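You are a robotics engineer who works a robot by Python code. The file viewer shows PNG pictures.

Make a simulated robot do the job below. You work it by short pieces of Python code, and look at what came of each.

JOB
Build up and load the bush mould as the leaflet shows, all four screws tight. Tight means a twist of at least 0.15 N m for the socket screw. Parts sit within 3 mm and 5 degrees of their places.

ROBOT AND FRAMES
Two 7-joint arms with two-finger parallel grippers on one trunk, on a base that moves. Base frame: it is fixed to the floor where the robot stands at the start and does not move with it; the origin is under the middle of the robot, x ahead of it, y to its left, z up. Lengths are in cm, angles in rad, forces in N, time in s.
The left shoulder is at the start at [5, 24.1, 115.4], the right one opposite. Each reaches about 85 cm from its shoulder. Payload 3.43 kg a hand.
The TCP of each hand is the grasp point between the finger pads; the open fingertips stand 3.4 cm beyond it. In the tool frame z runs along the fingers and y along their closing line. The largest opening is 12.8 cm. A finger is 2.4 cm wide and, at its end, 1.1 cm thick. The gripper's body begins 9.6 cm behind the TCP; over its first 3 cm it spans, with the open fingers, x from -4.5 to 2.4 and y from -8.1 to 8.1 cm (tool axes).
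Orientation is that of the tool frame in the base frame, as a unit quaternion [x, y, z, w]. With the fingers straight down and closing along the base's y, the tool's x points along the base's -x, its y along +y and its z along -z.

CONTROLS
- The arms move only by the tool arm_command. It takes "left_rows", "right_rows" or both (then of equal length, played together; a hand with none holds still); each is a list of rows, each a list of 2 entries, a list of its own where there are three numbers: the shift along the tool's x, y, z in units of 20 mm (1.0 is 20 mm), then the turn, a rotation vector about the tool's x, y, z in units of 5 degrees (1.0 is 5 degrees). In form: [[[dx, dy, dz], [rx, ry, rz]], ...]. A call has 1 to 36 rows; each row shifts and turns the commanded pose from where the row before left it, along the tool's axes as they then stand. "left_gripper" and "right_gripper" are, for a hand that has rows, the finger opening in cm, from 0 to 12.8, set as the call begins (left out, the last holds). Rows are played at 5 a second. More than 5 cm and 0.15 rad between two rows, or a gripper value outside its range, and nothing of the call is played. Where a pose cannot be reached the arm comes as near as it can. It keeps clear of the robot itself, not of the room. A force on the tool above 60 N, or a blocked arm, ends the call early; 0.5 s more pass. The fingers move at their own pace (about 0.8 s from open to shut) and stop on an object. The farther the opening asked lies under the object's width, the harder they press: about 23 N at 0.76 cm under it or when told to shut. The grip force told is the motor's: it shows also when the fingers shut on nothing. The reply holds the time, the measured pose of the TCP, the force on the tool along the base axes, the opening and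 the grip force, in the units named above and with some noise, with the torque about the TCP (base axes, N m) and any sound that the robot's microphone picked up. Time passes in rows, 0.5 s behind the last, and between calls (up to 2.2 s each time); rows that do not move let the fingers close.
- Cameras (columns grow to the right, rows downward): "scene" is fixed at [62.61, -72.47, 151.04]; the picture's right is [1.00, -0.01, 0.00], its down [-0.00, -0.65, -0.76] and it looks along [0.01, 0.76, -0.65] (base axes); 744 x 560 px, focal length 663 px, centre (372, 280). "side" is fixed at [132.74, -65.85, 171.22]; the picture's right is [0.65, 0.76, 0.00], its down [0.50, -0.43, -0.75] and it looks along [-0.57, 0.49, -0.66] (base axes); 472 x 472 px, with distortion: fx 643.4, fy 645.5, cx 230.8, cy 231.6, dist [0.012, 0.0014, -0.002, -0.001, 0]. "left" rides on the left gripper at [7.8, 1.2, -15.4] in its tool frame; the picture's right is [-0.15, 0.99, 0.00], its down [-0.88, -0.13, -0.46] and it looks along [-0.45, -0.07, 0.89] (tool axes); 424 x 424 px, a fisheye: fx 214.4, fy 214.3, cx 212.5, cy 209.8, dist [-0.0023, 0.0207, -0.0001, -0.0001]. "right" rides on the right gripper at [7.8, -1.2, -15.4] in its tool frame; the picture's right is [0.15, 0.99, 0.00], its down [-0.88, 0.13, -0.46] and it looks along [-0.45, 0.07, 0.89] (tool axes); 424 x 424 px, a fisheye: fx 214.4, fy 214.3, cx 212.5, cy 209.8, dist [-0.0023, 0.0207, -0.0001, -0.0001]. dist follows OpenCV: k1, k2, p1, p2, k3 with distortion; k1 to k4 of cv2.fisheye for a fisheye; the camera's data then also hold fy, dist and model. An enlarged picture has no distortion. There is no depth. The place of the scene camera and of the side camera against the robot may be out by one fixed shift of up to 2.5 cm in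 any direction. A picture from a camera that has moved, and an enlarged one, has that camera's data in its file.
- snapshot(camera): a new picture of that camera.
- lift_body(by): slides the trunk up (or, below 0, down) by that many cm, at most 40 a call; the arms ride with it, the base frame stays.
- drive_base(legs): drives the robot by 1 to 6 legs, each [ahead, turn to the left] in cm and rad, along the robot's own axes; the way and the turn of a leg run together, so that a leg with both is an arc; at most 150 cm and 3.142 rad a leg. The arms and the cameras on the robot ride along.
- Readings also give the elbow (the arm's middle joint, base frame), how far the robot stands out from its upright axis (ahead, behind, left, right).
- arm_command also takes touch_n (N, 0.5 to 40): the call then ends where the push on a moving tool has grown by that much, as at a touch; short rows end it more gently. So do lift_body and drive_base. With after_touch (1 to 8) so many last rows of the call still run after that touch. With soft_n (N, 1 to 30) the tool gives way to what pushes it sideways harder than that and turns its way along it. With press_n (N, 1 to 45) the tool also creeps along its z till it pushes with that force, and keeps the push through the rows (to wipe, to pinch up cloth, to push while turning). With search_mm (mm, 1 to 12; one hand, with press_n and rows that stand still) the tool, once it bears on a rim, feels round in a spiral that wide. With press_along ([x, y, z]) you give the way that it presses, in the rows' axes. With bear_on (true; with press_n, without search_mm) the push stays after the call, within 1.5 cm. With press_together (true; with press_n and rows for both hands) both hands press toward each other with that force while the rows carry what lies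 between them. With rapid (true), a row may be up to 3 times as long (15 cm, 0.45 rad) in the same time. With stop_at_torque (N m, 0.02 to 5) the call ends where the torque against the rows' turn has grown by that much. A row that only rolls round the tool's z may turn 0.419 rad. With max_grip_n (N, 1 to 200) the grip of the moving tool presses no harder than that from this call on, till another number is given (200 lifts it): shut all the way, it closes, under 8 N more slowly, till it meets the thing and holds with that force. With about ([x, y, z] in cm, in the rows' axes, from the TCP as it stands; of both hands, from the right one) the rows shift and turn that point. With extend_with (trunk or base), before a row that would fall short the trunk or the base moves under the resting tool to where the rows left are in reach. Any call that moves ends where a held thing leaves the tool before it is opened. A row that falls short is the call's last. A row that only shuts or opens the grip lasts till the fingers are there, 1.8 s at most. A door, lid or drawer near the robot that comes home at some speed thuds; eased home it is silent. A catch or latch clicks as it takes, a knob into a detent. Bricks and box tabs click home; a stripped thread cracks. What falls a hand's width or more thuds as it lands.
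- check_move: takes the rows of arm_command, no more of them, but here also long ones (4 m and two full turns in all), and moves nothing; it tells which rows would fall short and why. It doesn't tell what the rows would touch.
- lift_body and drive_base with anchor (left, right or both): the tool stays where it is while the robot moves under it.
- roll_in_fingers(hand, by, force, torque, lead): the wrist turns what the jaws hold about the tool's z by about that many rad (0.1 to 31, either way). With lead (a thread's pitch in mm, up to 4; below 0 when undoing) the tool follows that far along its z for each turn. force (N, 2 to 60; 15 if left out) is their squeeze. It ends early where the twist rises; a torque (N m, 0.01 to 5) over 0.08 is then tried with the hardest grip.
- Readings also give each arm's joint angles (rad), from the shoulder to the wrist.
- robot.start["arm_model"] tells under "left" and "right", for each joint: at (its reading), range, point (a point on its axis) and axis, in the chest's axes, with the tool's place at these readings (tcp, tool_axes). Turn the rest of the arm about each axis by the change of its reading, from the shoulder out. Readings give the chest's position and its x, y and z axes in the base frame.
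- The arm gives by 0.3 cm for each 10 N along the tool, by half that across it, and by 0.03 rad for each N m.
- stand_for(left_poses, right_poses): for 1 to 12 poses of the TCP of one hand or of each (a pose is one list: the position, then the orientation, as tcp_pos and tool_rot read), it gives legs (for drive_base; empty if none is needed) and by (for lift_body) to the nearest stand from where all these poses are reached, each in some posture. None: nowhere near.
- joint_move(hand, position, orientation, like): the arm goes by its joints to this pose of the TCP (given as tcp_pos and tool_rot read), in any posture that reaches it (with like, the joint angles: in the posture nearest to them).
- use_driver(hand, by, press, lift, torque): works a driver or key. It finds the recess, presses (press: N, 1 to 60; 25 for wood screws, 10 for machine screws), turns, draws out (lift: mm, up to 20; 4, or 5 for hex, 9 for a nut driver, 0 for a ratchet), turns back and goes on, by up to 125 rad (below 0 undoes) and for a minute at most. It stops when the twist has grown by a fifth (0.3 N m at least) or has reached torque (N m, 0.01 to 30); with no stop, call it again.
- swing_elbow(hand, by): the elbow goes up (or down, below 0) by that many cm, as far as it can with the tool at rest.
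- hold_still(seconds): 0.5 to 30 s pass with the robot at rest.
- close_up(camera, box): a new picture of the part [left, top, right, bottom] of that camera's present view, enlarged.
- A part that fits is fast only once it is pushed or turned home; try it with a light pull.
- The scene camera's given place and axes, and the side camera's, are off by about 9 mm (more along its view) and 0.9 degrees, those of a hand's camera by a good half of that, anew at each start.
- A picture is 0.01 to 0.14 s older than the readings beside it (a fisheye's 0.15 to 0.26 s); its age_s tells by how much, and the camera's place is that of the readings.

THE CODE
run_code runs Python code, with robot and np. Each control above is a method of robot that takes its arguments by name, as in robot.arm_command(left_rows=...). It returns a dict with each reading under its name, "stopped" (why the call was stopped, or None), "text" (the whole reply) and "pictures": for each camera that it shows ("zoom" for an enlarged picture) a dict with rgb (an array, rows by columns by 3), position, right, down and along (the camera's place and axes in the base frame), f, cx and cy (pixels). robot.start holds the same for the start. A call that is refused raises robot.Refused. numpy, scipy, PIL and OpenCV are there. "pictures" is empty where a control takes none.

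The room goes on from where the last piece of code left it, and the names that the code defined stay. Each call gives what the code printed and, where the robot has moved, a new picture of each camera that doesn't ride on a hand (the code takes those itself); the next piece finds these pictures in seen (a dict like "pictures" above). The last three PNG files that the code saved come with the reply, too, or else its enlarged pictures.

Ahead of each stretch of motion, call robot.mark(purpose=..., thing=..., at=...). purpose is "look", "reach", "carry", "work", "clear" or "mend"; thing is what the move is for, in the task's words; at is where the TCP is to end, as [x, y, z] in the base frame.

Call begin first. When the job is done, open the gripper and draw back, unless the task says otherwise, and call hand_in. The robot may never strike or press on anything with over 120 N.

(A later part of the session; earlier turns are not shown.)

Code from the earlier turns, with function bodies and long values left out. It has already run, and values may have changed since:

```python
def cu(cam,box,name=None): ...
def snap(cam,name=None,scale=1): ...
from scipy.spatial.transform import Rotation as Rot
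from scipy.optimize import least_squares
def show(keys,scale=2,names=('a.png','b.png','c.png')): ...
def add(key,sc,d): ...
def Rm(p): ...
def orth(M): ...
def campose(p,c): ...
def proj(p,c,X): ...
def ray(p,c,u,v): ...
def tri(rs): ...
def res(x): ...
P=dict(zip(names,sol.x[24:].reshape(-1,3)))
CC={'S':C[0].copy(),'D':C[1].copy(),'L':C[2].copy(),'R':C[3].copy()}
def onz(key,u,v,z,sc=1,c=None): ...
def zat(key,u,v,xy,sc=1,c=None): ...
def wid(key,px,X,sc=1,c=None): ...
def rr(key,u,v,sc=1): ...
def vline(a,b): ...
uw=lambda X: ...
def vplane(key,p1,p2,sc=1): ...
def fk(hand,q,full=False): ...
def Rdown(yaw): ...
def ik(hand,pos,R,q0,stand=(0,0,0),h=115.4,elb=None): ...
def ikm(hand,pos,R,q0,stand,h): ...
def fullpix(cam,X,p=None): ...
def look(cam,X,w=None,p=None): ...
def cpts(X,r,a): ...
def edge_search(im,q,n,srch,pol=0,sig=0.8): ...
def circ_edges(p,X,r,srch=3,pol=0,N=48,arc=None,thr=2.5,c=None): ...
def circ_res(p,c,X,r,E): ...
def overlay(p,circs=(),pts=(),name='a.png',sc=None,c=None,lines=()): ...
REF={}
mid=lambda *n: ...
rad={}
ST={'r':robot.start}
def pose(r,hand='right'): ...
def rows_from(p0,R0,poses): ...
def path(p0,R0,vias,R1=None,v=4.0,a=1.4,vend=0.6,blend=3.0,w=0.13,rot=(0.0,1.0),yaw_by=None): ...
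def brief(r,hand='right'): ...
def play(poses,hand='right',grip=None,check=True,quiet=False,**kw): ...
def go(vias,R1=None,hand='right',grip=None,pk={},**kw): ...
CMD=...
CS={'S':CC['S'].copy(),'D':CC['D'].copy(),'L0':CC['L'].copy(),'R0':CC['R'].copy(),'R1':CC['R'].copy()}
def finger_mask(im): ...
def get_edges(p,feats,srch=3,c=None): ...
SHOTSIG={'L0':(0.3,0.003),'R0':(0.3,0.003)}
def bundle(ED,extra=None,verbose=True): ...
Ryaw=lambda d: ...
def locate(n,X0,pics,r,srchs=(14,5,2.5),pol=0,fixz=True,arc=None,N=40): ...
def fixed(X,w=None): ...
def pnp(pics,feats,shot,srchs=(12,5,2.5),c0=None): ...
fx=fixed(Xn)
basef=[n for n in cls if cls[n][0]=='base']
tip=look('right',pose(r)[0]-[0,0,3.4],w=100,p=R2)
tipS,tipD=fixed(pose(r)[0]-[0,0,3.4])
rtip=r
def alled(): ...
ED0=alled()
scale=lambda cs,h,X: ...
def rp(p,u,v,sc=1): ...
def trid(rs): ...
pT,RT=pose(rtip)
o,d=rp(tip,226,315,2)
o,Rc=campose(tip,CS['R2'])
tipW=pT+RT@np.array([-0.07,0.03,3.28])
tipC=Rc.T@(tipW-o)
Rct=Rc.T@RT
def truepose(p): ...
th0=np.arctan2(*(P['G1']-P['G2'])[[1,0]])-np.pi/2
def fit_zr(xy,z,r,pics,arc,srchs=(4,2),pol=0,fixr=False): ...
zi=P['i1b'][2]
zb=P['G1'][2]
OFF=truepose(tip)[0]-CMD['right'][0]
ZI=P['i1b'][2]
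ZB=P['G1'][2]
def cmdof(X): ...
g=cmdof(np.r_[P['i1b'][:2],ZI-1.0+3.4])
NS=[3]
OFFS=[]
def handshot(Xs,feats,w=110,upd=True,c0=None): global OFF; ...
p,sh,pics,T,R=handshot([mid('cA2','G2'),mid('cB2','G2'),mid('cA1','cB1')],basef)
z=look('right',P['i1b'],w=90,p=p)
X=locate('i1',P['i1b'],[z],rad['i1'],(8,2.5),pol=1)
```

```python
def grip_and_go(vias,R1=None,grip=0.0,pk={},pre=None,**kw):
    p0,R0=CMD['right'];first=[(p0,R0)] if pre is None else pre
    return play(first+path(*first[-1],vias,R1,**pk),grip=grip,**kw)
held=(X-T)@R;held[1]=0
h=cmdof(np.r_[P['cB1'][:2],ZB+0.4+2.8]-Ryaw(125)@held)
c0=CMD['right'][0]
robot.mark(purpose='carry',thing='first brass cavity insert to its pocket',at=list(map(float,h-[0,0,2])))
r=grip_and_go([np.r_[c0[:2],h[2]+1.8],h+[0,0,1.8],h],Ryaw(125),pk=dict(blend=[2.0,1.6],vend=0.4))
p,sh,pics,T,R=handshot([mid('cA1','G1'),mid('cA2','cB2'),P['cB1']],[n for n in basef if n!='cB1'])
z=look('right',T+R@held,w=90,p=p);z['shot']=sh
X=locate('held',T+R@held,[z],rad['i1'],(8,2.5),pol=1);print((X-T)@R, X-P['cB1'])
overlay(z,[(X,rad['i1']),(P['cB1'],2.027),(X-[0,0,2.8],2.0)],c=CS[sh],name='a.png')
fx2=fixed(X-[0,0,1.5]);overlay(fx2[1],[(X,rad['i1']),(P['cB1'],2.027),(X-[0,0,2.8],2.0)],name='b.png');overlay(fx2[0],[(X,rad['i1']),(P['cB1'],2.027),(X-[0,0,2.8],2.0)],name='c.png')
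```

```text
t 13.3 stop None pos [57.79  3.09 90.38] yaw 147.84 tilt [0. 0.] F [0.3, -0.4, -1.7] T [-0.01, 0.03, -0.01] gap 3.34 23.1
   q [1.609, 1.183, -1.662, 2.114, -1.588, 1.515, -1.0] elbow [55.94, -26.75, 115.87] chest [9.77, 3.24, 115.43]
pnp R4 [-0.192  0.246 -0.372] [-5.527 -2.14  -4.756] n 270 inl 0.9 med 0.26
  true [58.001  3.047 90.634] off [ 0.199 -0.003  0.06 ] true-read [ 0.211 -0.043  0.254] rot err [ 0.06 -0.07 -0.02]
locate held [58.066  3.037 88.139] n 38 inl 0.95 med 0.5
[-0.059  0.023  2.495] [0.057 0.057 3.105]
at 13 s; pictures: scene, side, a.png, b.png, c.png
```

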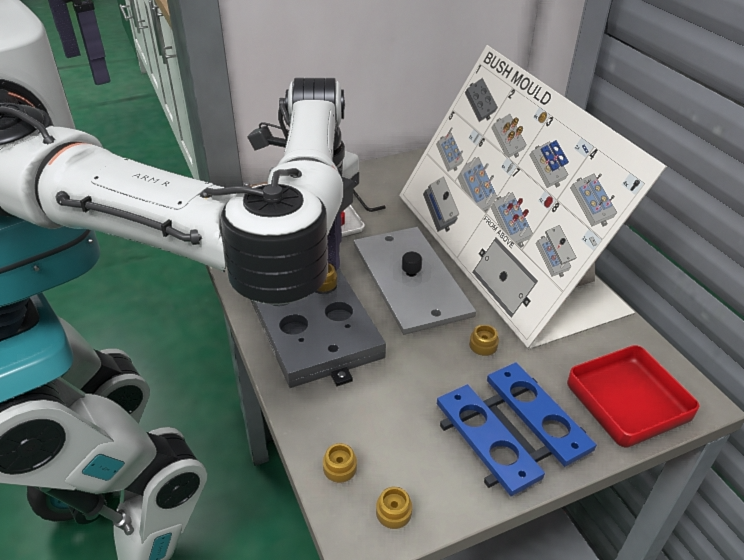

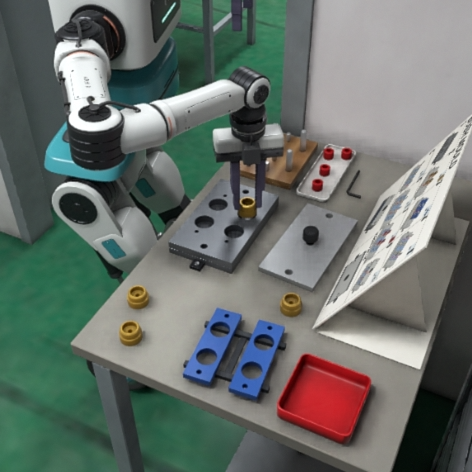

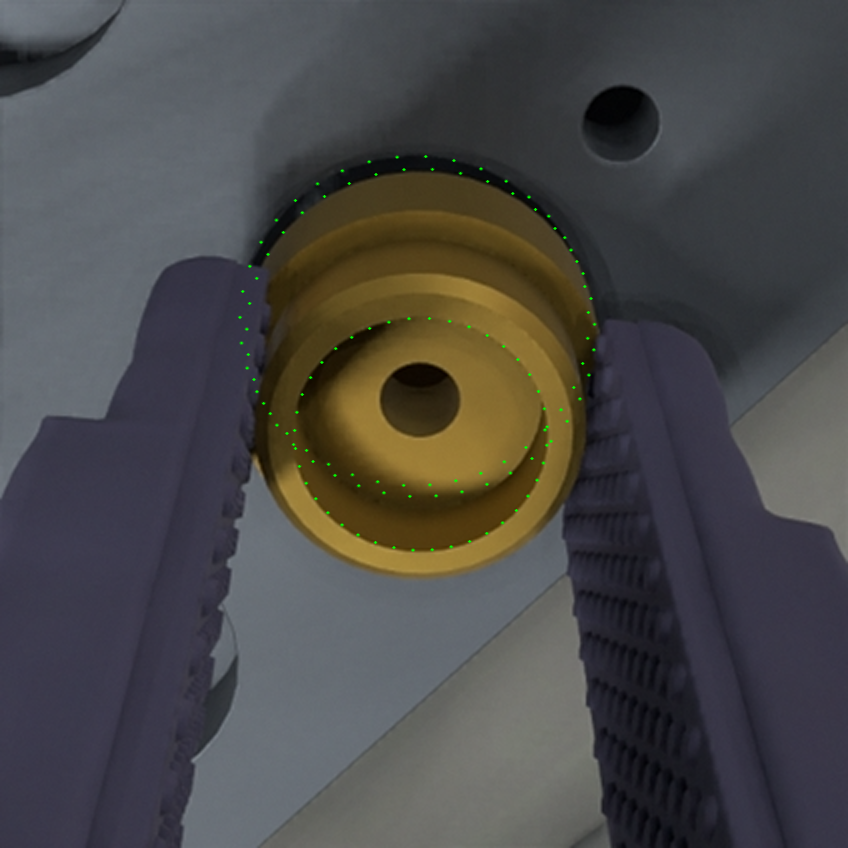

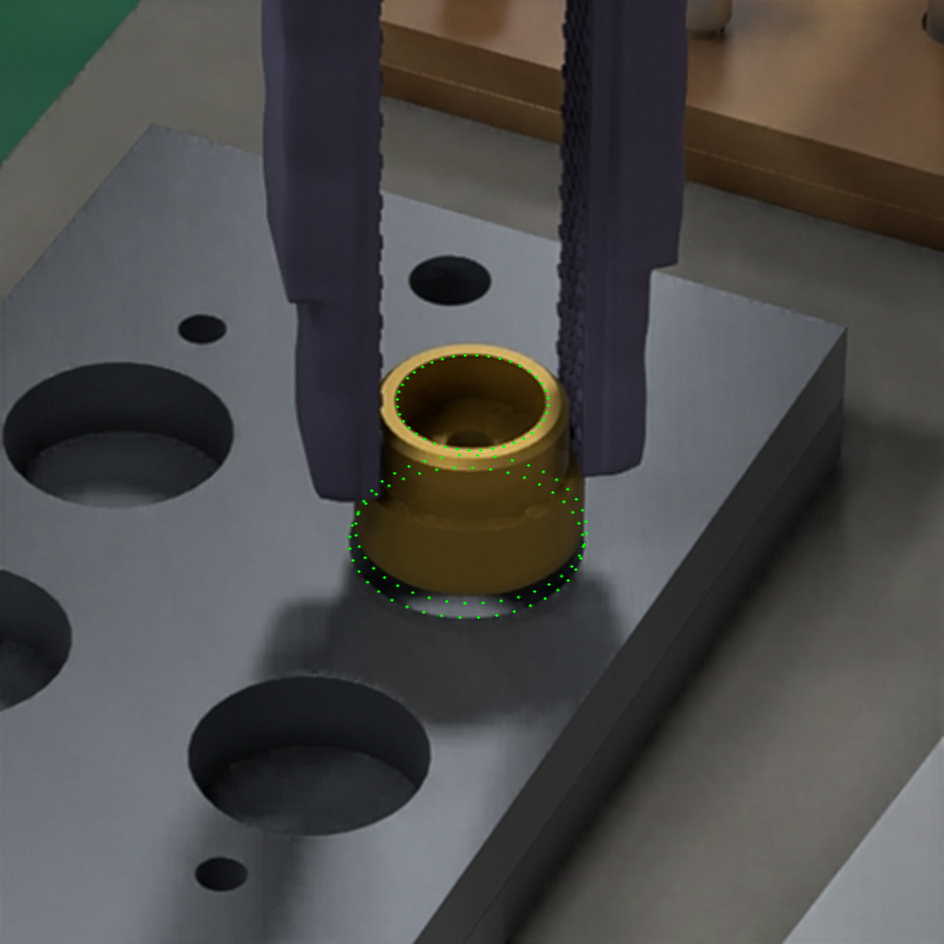

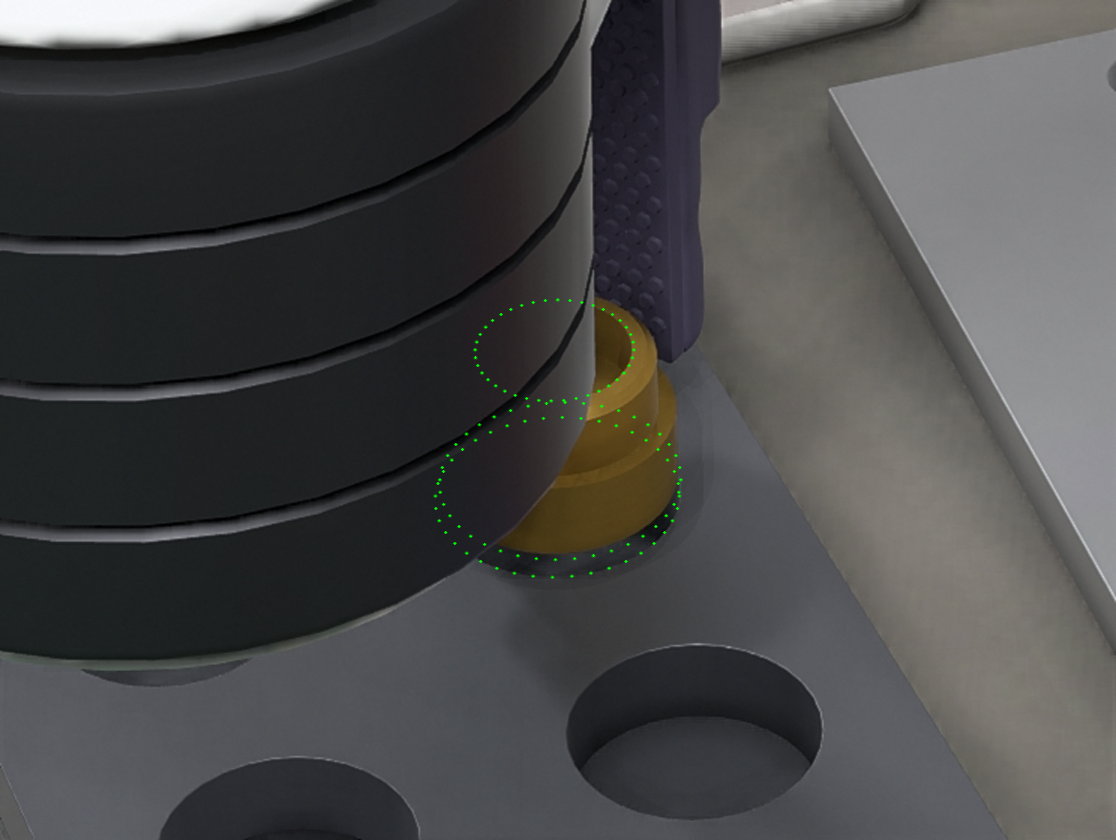

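```python
print([q['age_s'] for q in pics],z['age_s'],z['position'],pics[0]['position'],p['position'])
X2=locate('held',X,[z,fx2[1]],rad['i1'],(4,2),pol=1,fixz=False);print((X2-T)@R,X2-P['cB1'])
X3=locate('held',X,[z],rad['i1'],(4,2),pol=1,fixz=False);print((X3-T)@R,X3-P['cB1'])
Xh=locate('floorhole',X2-[0,0,1.0],[z],0.423,(6,2),pol=1,fixz=True);print(Xh-X2)
Xf=locate('flange',X2-[0,0,2.65],[fx2[1]],2.0,(5,2),fixz=True,arc=(-80,80));print(Xf-X2)
for q in pics:
    ED=get_edges(q,[n for n in basef if n!='cB1'],2.5);print([(n,len(E['a']),np.abs(circ_res(q,CS[sh],P[n],rad[n],E)).mean().round(2)) for _,n,E in ED])
overlay(pics[0],[(P[n],rad[n]) for n in basef],c=CS[sh],name='a.png');overlay(pics[1],[(P[n],rad[n]) for n in basef],c=CS[sh],name='b.png')
```

```text
[0.171, 0.171, 0.171] 0.171 [ 50.74   6.38 105.88] [ 50.74   6.38 105.88] [ 50.74   6.38 105.88]
locate held [58.049  3.023 88.17 ] n 78 inl 0.94 med 0.38
[-0.053  0.002  2.464] [0.04  0.043 3.136]
locate held [57.999  3.057 88.307] n 38 inl 1.0 med 0.05
[0.008 0.005 2.327] [-0.01   0.077  3.274]
locate floorhole [58.055  3.032 87.17 ] n 40 inl 1.0 med 0.19
[ 0.006  0.01  -1.   ]
locate flange [58.047  3.007 85.52 ] n 34 inl 0.88 med 0.13
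[-0.002 -0.015 -2.65 ]
[('cA1', 40, np.float64(0.66)), ('sA1', 24, np.float64(0.43)), ('sB1', 24, np.float64(0.1)), ('G1', 24, np.float64(0.14))]
[('cA1', 20, np.float64(0.44)), ('cA2', 40, np.float64(0.4)), ('sA2', 24, np.float64(0.26)), ('G2', 24, np.float64(0.14))]
[('cA1', 16, np.float64(0.7)), ('cB2', 10, np.float64(0.4)), ('sB1', 24, np.float64(0.33))]
at 13 s; pictures: a.png, b.png
```

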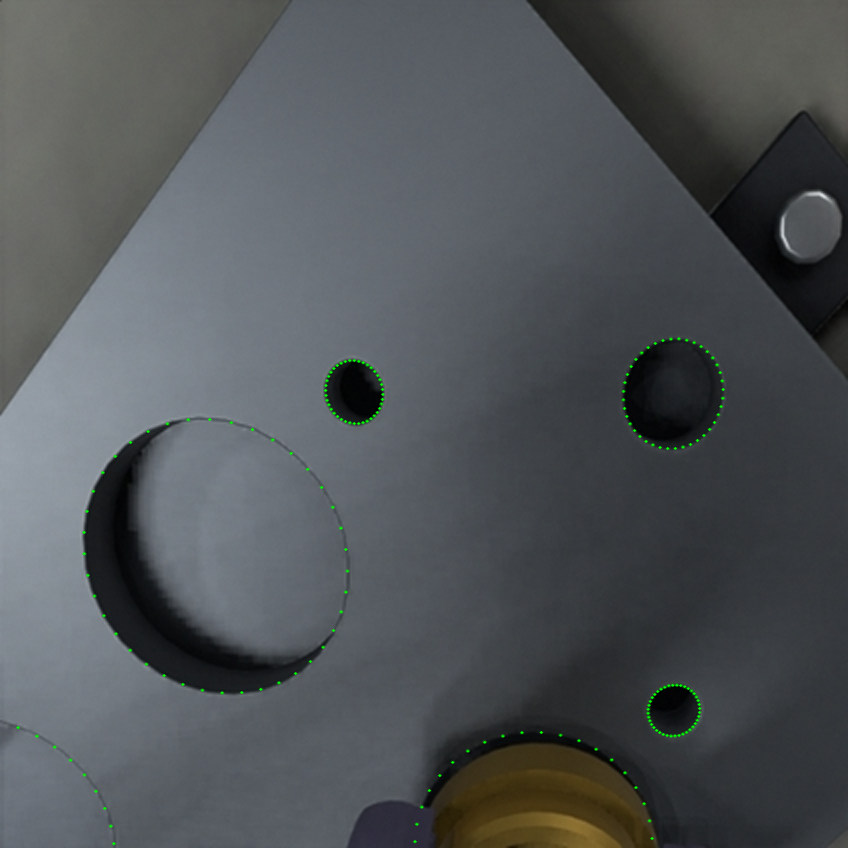

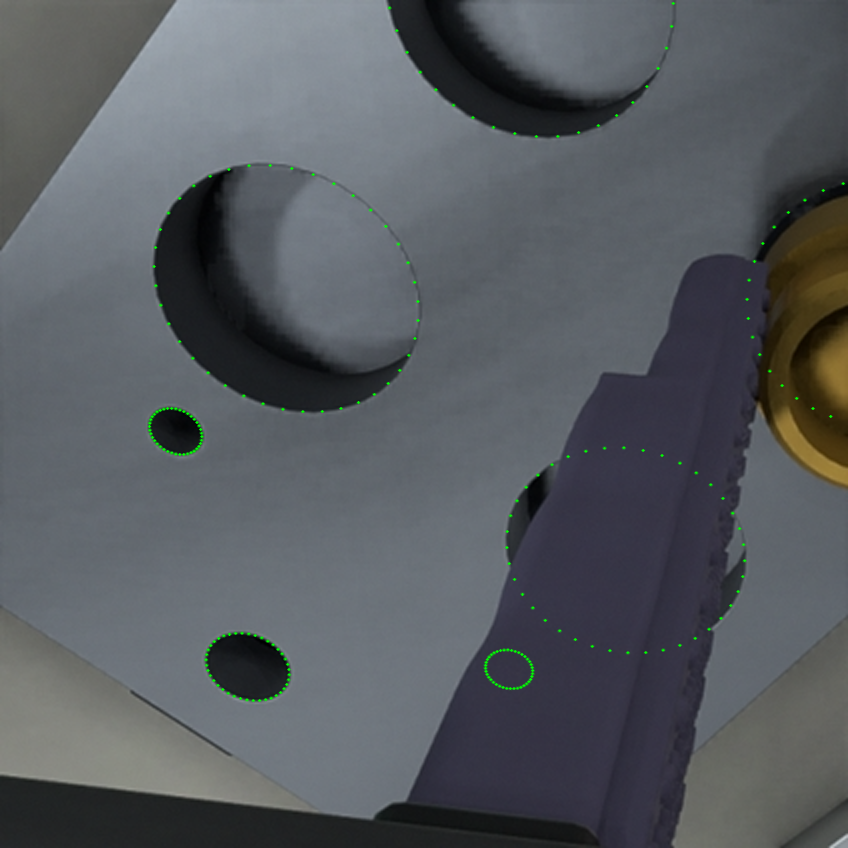

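```python
def lower(dxy,dz,touch=10,step=0.45,settle=1,R1=None,**kw):
    p0,R0=CMD['right'];R1=R0 if R1 is None else R1
    n=int(np.ceil(dz/step));poses=[(p0+[dxy[0],dxy[1],-0.05],R1)]
    poses+=[(p0+[dxy[0],dxy[1],-0.05-(dz-0.05)*(i+1)/n],R1) for i in range(n)]
    poses+=[poses[-1]]*settle
    return play(poses,touch_n=touch,**kw)
r=lower([-0.03,-0.05],2.0)
print(r['text'][:200])
fx2=fixed(np.r_[P['cB1'][:2],86]);X=locate('seated',np.r_[P['cB1'][:2],86.25],[fx2[1]],rad['i1'],(6,2),pol=1,fixz=True);print(X-P['cB1'])
overlay(fx2[1],[(X,rad['i1']),(P['cB1'],2.027)],name='b.png')
```

```text
t 15.0 stop None pos [57.68  3.12 88.53] yaw 147.84 tilt [0. 0.] F [0.1, 0.3, -2.7] T [-0.01, 0.0, 0.01] gap 3.34 22.2
   q [1.567, 1.18, -1.681, 2.11, -1.63, 1.475, -0.998] elbow [56.05, -26.82, 115.16] chest [9.77, 3.24, 115.43]
clock: 15.0
left_tcp_pos: [16.78, 38.1, 106.83]
left_tool_rot: [-0.321, 0.947, 0.0, -0.001]
left_force: [0.0, -0.8, -0.5]
left_ft_torque: [0.0, -0.04, -0.03]
left_finger_gap: 12.81
left_finger_force: 
locate seated [57.962  3.016 86.25 ] n 40 inl 1.0 med 0.16
[-0.048  0.036  1.217]
at 15 s; pictures: scene, side, b.png
```

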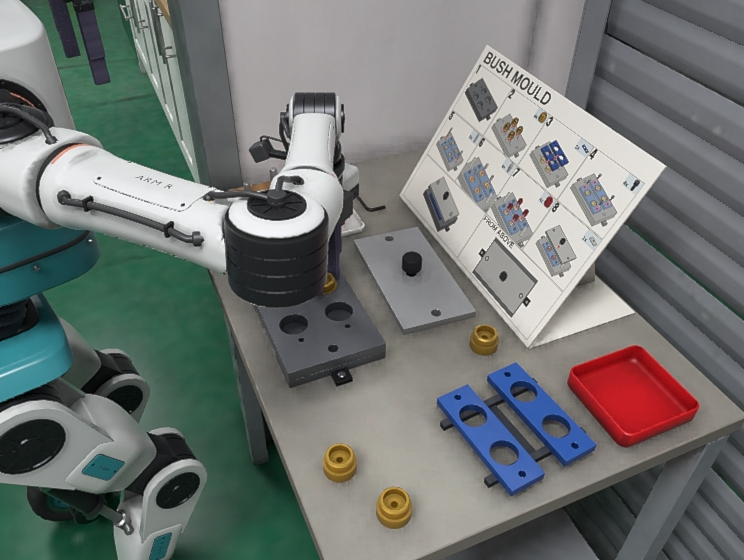

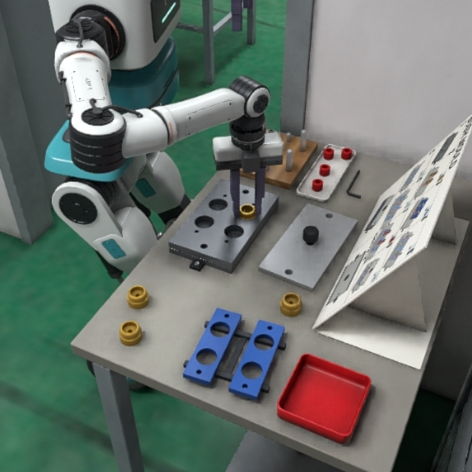

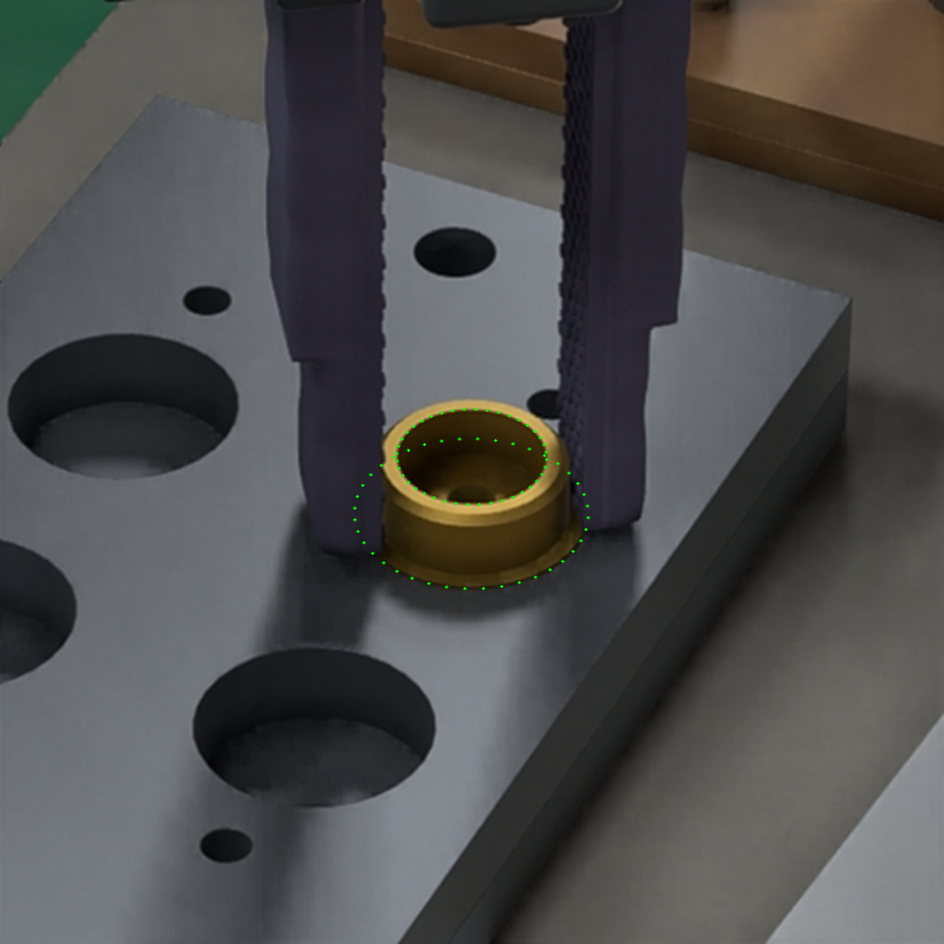

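```python
def settle(poses,n=2): return poses+[poses[-1]]*n
def release_and_go(vias,R1=None,grip=5.4,pk={},n=2,pre=None,**kw):
    p0,R0=CMD['right'];first=[(p0,R0)] if pre is None else pre
    return play(settle(first+path(*first[-1],vias,R1,**pk),n),grip=grip,**kw)
def check_part(n,r_,pol=1):
    X=locate(n,P[n],fixed(P[n]),r_,(5,2.5),pol=pol);print('  moved',X-P[n]);return X
check_part('i2',rad['i1'])
OFF=np.array([0.24,-0.08,0.03])
g=cmdof(np.r_[P['i2'][:2],ZI-0.95+3.4]);c0=CMD['right'][0]
robot.mark(purpose='reach',thing='second brass cavity insert',at=list(map(float,g)))
r=release_and_go([c0+[0,0,4],np.r_[g[:2],92],g],Ryaw(125),grip=5.2,pk=dict(blend=[2.2,2.6],vend=0.4))
def atgrasp(n,views,feats,r_=None,w=90):
    p,sh,pics,T,R=handshot(views,feats)
    z=look('right',P[n],w=w,p=p);z['shot']=sh
    X=locate(n,P[n],[z],r_ or rad[n],(8,2.5),pol=1);d=(X-T)@R;print('  in tool',d,'vs model',X-P[n])
    overlay(z,[(X,r_ or rad[n])],c=CS[sh],name='a.png');return d
basef2=[n for n in basef if n!='cB1']
held=atgrasp('i2',[mid('cA2','G2'),mid('cB2','G2'),P['i3']],basef2+['i3'])
```

```text
locate i2 [ 61.057 -26.788  84.858] n 79 inl 0.99 med 0.1
  moved [ 0.     0.001 -0.   ]
t 18.7 stop None pos [ 60.94 -26.67  87.4 ] yaw 148.2 tilt [0. 0.] F [0.2, 0.0, 0.0] T [-0.04, -0.01, -0.01] gap 5.14 0.0
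   q [1.635, 2.044, -1.761, 2.03, -1.656, 1.464, -1.937] elbow [35.63, -42.95, 114.34] chest [9.8, 3.32, 115.5]
pnp R5 [-0.196  0.239 -0.298] [-5.88  -2.28  -2.826] n 388 inl 0.99 med 0.12
  true [ 61.009 -26.759  87.507] off [ 0.192 -0.05   0.23 ] true-read [ 0.069 -0.089  0.107] rot err [ 0.05 -0.08 -0.02]
locate i2 [ 61.045 -26.788  84.858] n 30 inl 0.97 med 0.07
  in tool [-0.044 -0.009  2.65 ] vs model [-0.011  0.001  0.   ]
at 19 s; pictures: scene, side, a.png
```

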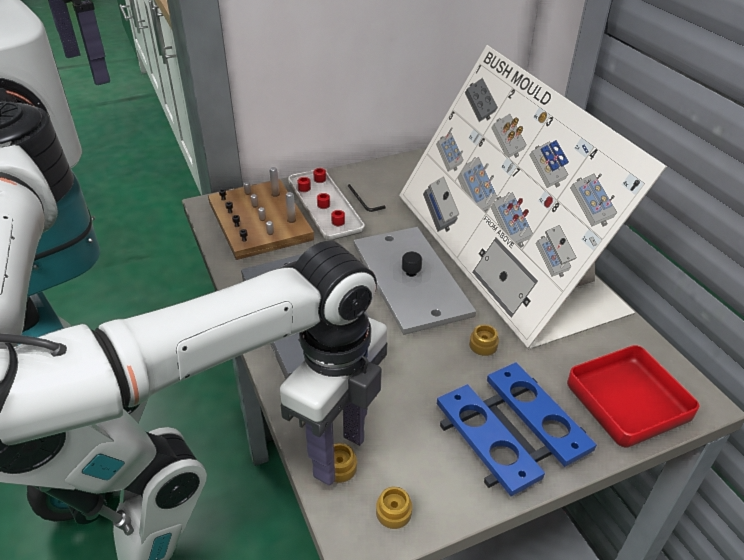

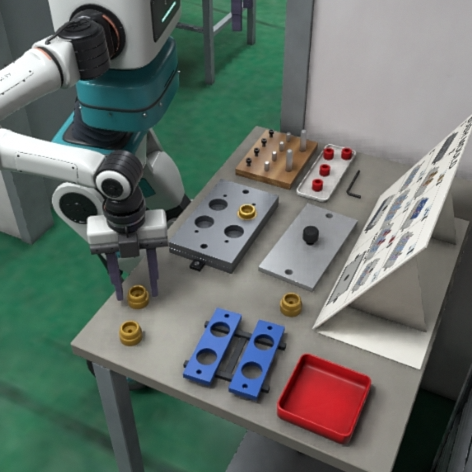

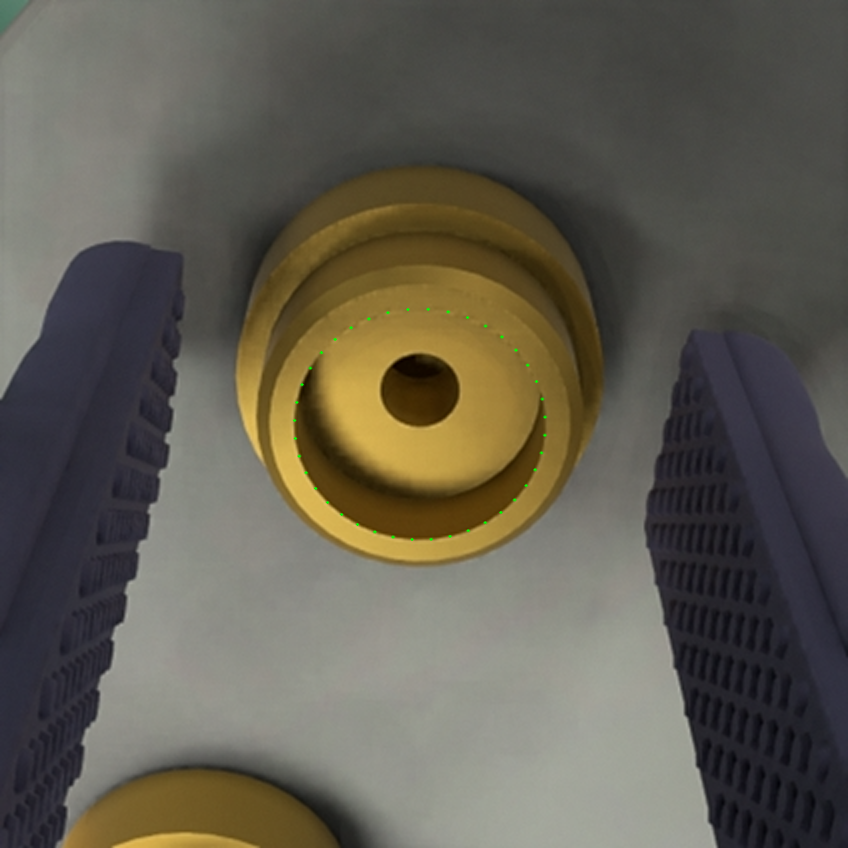

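```python
def carry_insert(name,pocket,held,zdes=2.45,yaw=125,offh=(0.19,0.0,0.05),lift=1.8):
    p0,R0=CMD['right'];d=R0@np.array([held[0],held[1],held[2]-zdes]);pre=[(p0+d,R0)]*2
    hd=np.array([0,0,zdes])
    h=np.r_[P[pocket][:2],ZB+0.4+2.8]-Ryaw(yaw)@hd-offh
    robot.mark(purpose='carry',thing=name+' to its pocket',at=list(map(float,h-[0,0,2])))
    poses=pre+path(*pre[-1],[np.r_[pre[-1][0][:2],h[2]+lift],h+[0,0,lift],h],Ryaw(yaw),blend=[2.0,1.6],vend=0.4)
    return play(settle(poses),grip=0.0),hd
def hover_insert(pocket,hd,views,feats):
    p,sh,pics,T,R=handshot(views,feats)
    z=look('right',T+R@hd,w=90,p=p);z['shot']=sh
    X=locate('held',T+R@hd,[z],rad['i1'],(8,2.5),pol=1,fixz=False)
    fx2=fixed(X-[0,0,1.0])
    X2=locate('held2',X,[z,fx2[1]],rad['i1'],(4,2),pol=1,fixz=False);print((X2-T)@R,'err',X-P[pocket],X2-P[pocket])
    cs=[(X2,rad['i1']),(P[pocket],2.027),(X2-[0,0,2.65],2.0)]
    overlay(z,cs,c=CS[sh],name='a.png');overlay(fx2[1],cs,name='b.png');return X2
r,hd=carry_insert('second brass cavity insert','cA1',held)
X2=hover_insert('cA1',hd,[mid('sA1','G1','sB1'),mid('cA2','sA2'),mid('cB2','G2')],[n for n in basef if n not in('cB1','cA1')])
```

```text
t 22.0 stop None pos [51.78  0.45 90.59] yaw 147.95 tilt [0. 0.] F [0.2, 0.0, -2.3] T [-0.01, 0.01, 0.0] gap 3.31 22.7
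   q [1.627, 1.279, -1.672, 2.363, -1.595, 1.525, -0.848] elbow [54.85, -29.47, 115.58] chest [9.93, 3.43, 115.35]
pnp R6 [-0.175  0.272 -0.219] [-5.177 -2.135 -5.204] n 185 inl 0.97 med 0.13
  true [51.947  0.348 90.747] off [0.386 0.011 0.114] true-read [ 0.167 -0.102  0.157] rot err [ 0.06  0.03 -0.02]
locate held [51.921  0.371 88.398] n 36 inl 0.97 med 0.05
locate held2 [51.951  0.351 88.314] n 76 inl 0.99 med 0.33
[-0.004  0.003  2.433] err [0.17  0.034 3.365] [0.2   0.014 3.281]
at 22 s; pictures: scene, side, a.png, b.png
```

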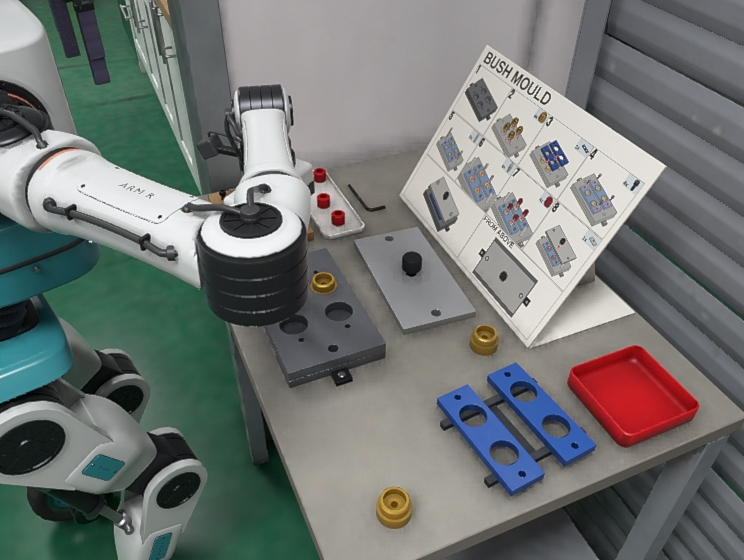

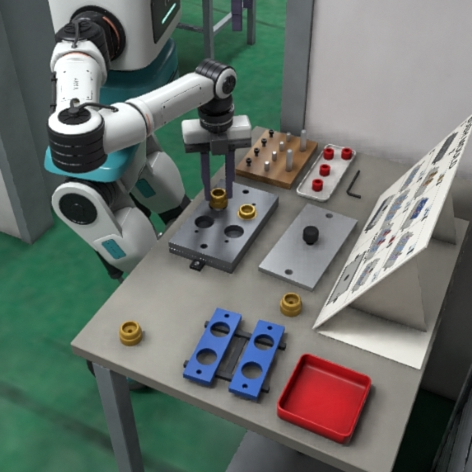

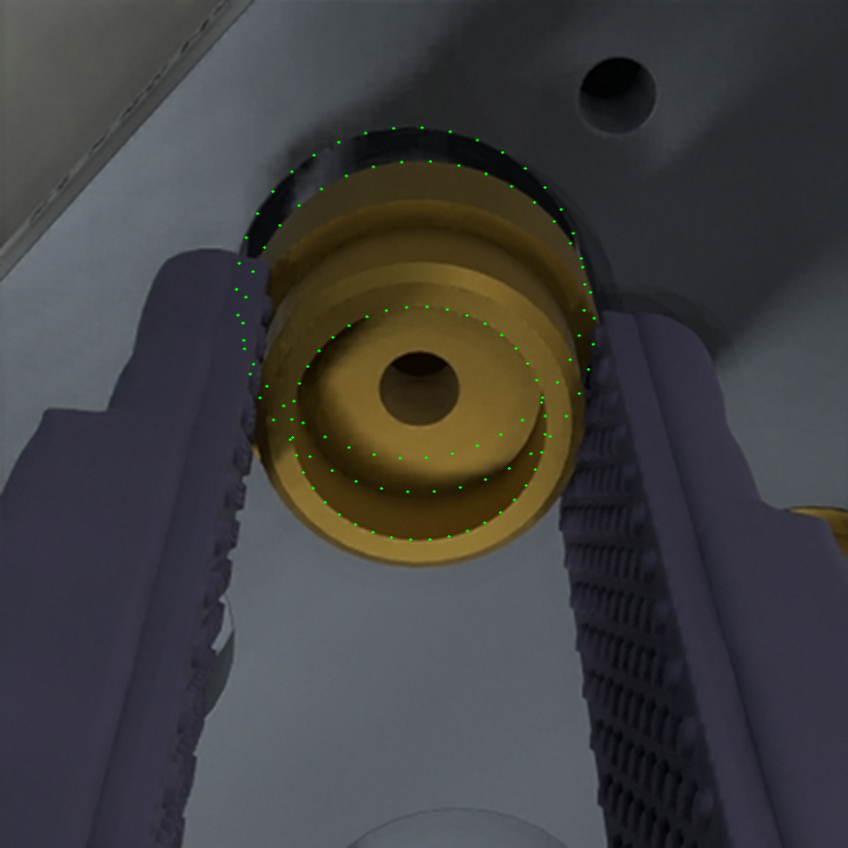

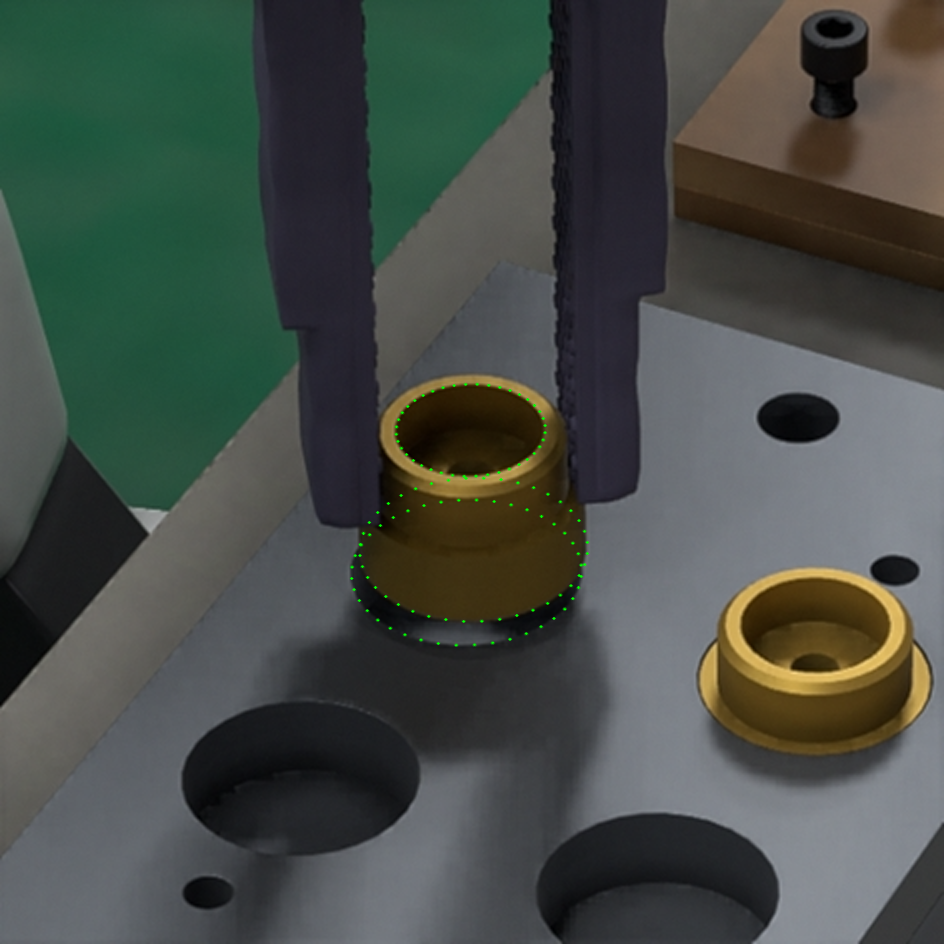

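```python
def seat_insert(pocket,X2):
    e=X2-P[pocket];r=lower(-e[:2],X2[2]-86.25+0.18,settle=0)
    d=fixed(np.r_[P[pocket][:2],86])[1];X=locate('seated',np.r_[P[pocket][:2],86.25],[d],rad['i1'],(6,2),pol=1);print('  seat err',X-P[pocket])
    overlay(d,[(X,rad['i1']),(P[pocket],2.027)],name='b.png')
    return (not r['stopped']) and np.linalg.norm((X-P[pocket])[:2])<0.15
ok=seat_insert('cA1',X2);print(ok)
if ok:
    check_part('i3',rad['i1'])
    g=np.r_[P['i3'][:2],ZI+2.45]-[0.2,-0.06,0.2];c0=CMD['right'][0]
    robot.mark(purpose='reach',thing='third brass cavity insert',at=list(map(float,g)))
    r=release_and_go([c0+[0,0,4],np.r_[g[:2],92],g],Ryaw(118),grip=5.2,pk=dict(blend=[2.2,2.6],vend=0.4))
    held=atgrasp('i3',[mid('cA2','G2'),mid('cB2','G2'),P['Ac2'],P['Ac1']],[n for n in basef if n not in('cB1','cA1')]+['Ac1','Ac2','Ah1','Ah2'])
```

```text
t 23.5 stop None pos [51.36  0.43 88.61] yaw 147.95 tilt [0.43 0.24] F [2.2, 2.0, 3.4] T [-0.01, -0.12, -0.02] gap 3.25 23.0
   q [1.574, 1.279, -1.7, 2.374, -1.669, 1.478, -0.833] elbow [54.84, -29.41, 115.07] chest [9.93, 3.45, 115.36]
locate seated [51.705  0.296 86.25 ] n 40 inl 1.0 med 0.16
  seat err [-0.046 -0.04   1.217]
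True
locate i3 [ 67.213 -32.598  84.858] n 80 inl 0.98 med 0.07
  moved [ 0.001 -0.    -0.   ]
t 27.9 stop None pos [ 67.03 -32.48  87.06] yaw 141.32 tilt [ 0.07 -0.15] F [-0.1, -0.4, 0.3] T [-0.07, 0.01, 0.0] gap 5.15 0.0
   q [1.628, 1.944, -1.752, 1.684, -1.609, 1.447, -2.068] elbow [38.63, -41.9, 114.32] chest [9.7, 3.26, 115.32]
pnp R7 [-0.266  0.243 -0.286] [-5.225 -1.328 -5.279] n 314 inl 1.0 med 0.11
  true [ 67.106 -32.655  87.092] off [ 0.095 -0.118 -0.016] true-read [ 0.076 -0.175  0.032] rot err [-0.14 -0.08  0.23]
locate i3 [ 67.188 -32.589  84.858] n 31 inl 1.0 med 0.1
  in tool [-0.016  0.105  2.234] vs model [-0.024  0.008  0.   ]
at 28 s; pictures: scene, side, b.png, a.png
```

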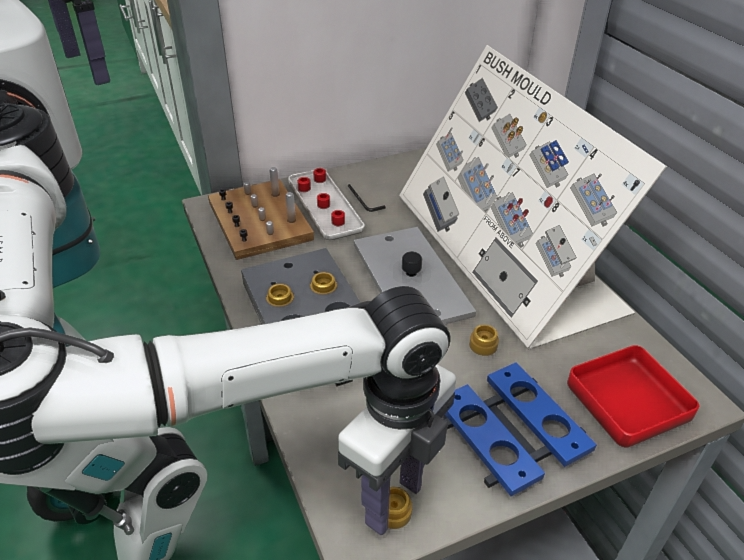

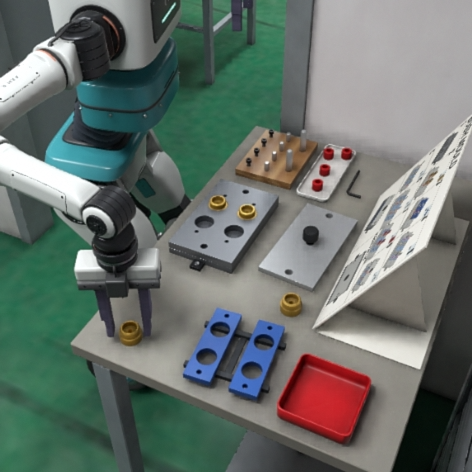

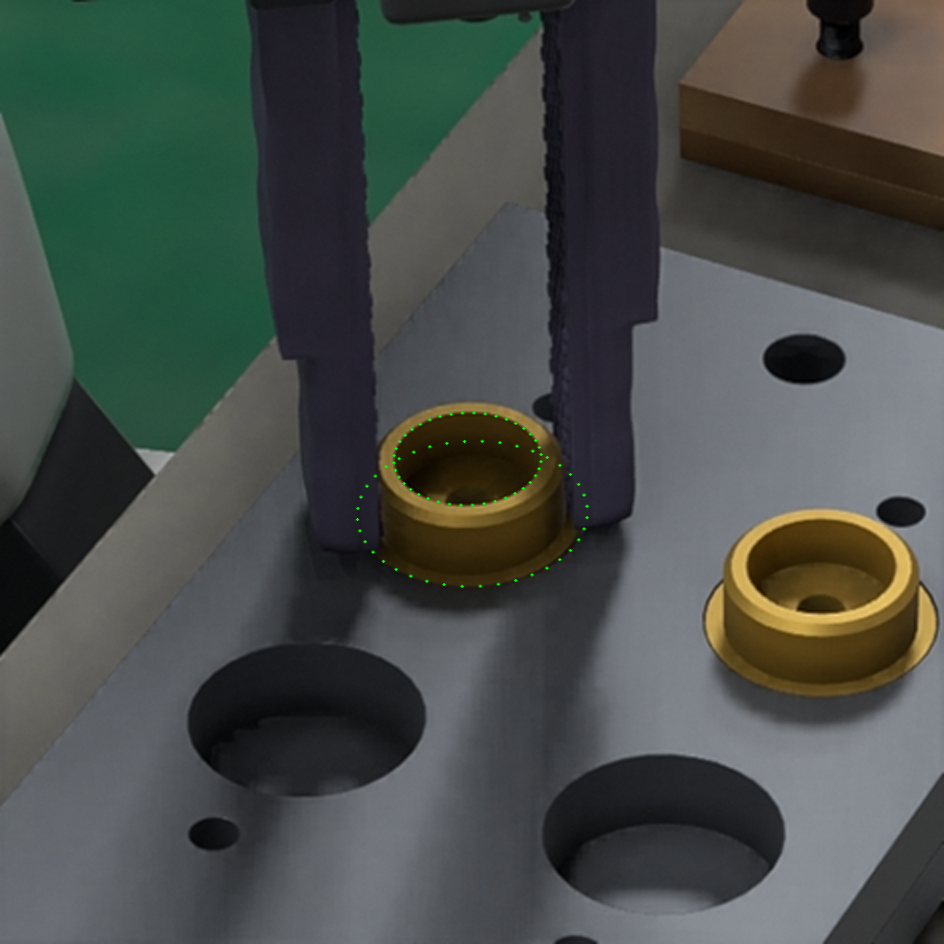

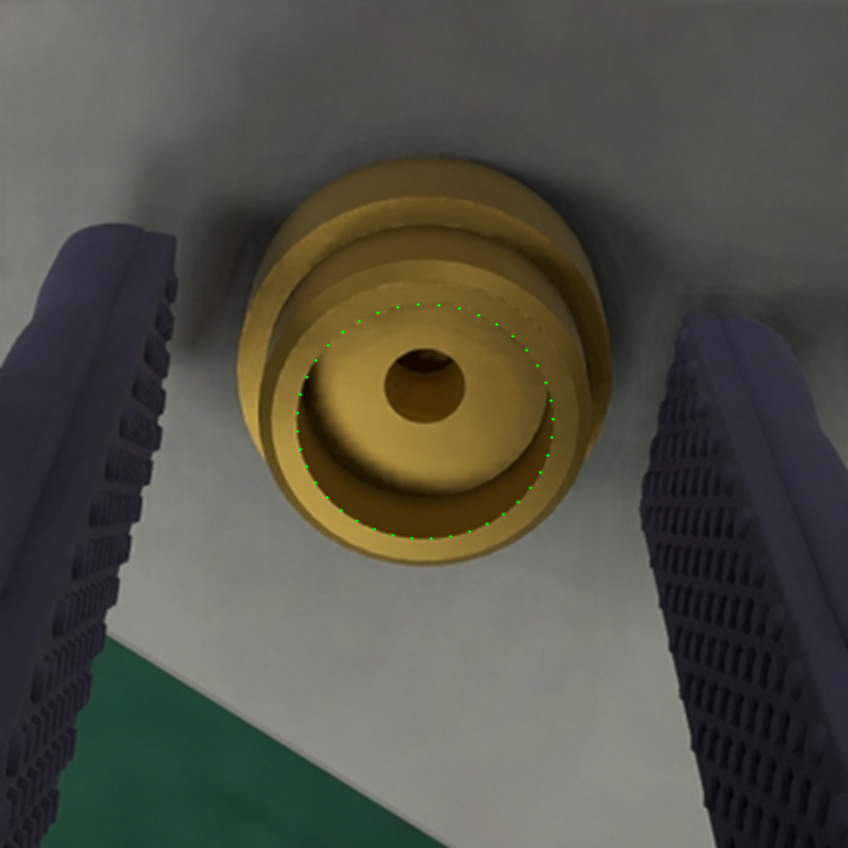

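```python
def rc(): return pose(ST['r'])[0]-CMD['right'][0]
print(rc())
held2=held.copy();held2[2]=2.35
r,hd=carry_insert('third brass cavity insert','cA2',held2,zdes=2.45,yaw=118,offh=(0.2,-0.03,0.05));hd[2]=2.35
print('read-cmd',rc())
X2=hover_insert('cA2',hd,[mid('sA1','G1','sB1'),mid('sA2','G2'),mid('cB2','G2')],[n for n in basef if n not in('cB1','cA1','cA2')])
```

```text
[ 0.018  0.058 -0.048]
t 31.2 stop None pos [54.01 -5.42 90.65] yaw 140.85 tilt [ 0.07 -0.15] F [-1.4, 0.2, -2.2] T [0.0, 0.0, 0.01] gap 3.32 23.3
   q [1.536, 1.515, -1.567, 2.368, -1.595, 1.553, -0.953] elbow [50.13, -35.08, 115.0] chest [9.8, 3.34, 115.04]
read-cmd [ 0.048 -0.075  0.017]
pnp R8 [-0.162  0.288 -0.243] [-5.108 -1.669 -4.987] n 171 inl 0.91 med 0.14
  true [54.176 -5.479 90.755] off [ 0.214 -0.133  0.121] true-read [ 0.166 -0.059  0.105] rot err [-0.15 -0.09 -0.11]
locate held [54.173 -5.474 88.372] n 26 inl 1.0 med 0.03
locate held2 [54.186 -5.482 88.343] n 66 inl 1.0 med 0.1
[-0.004  0.006  2.412] err [ 0.012 -0.099  3.338] [ 0.024 -0.107  3.309]
at 31 s; pictures: scene, side, a.png, b.png
```

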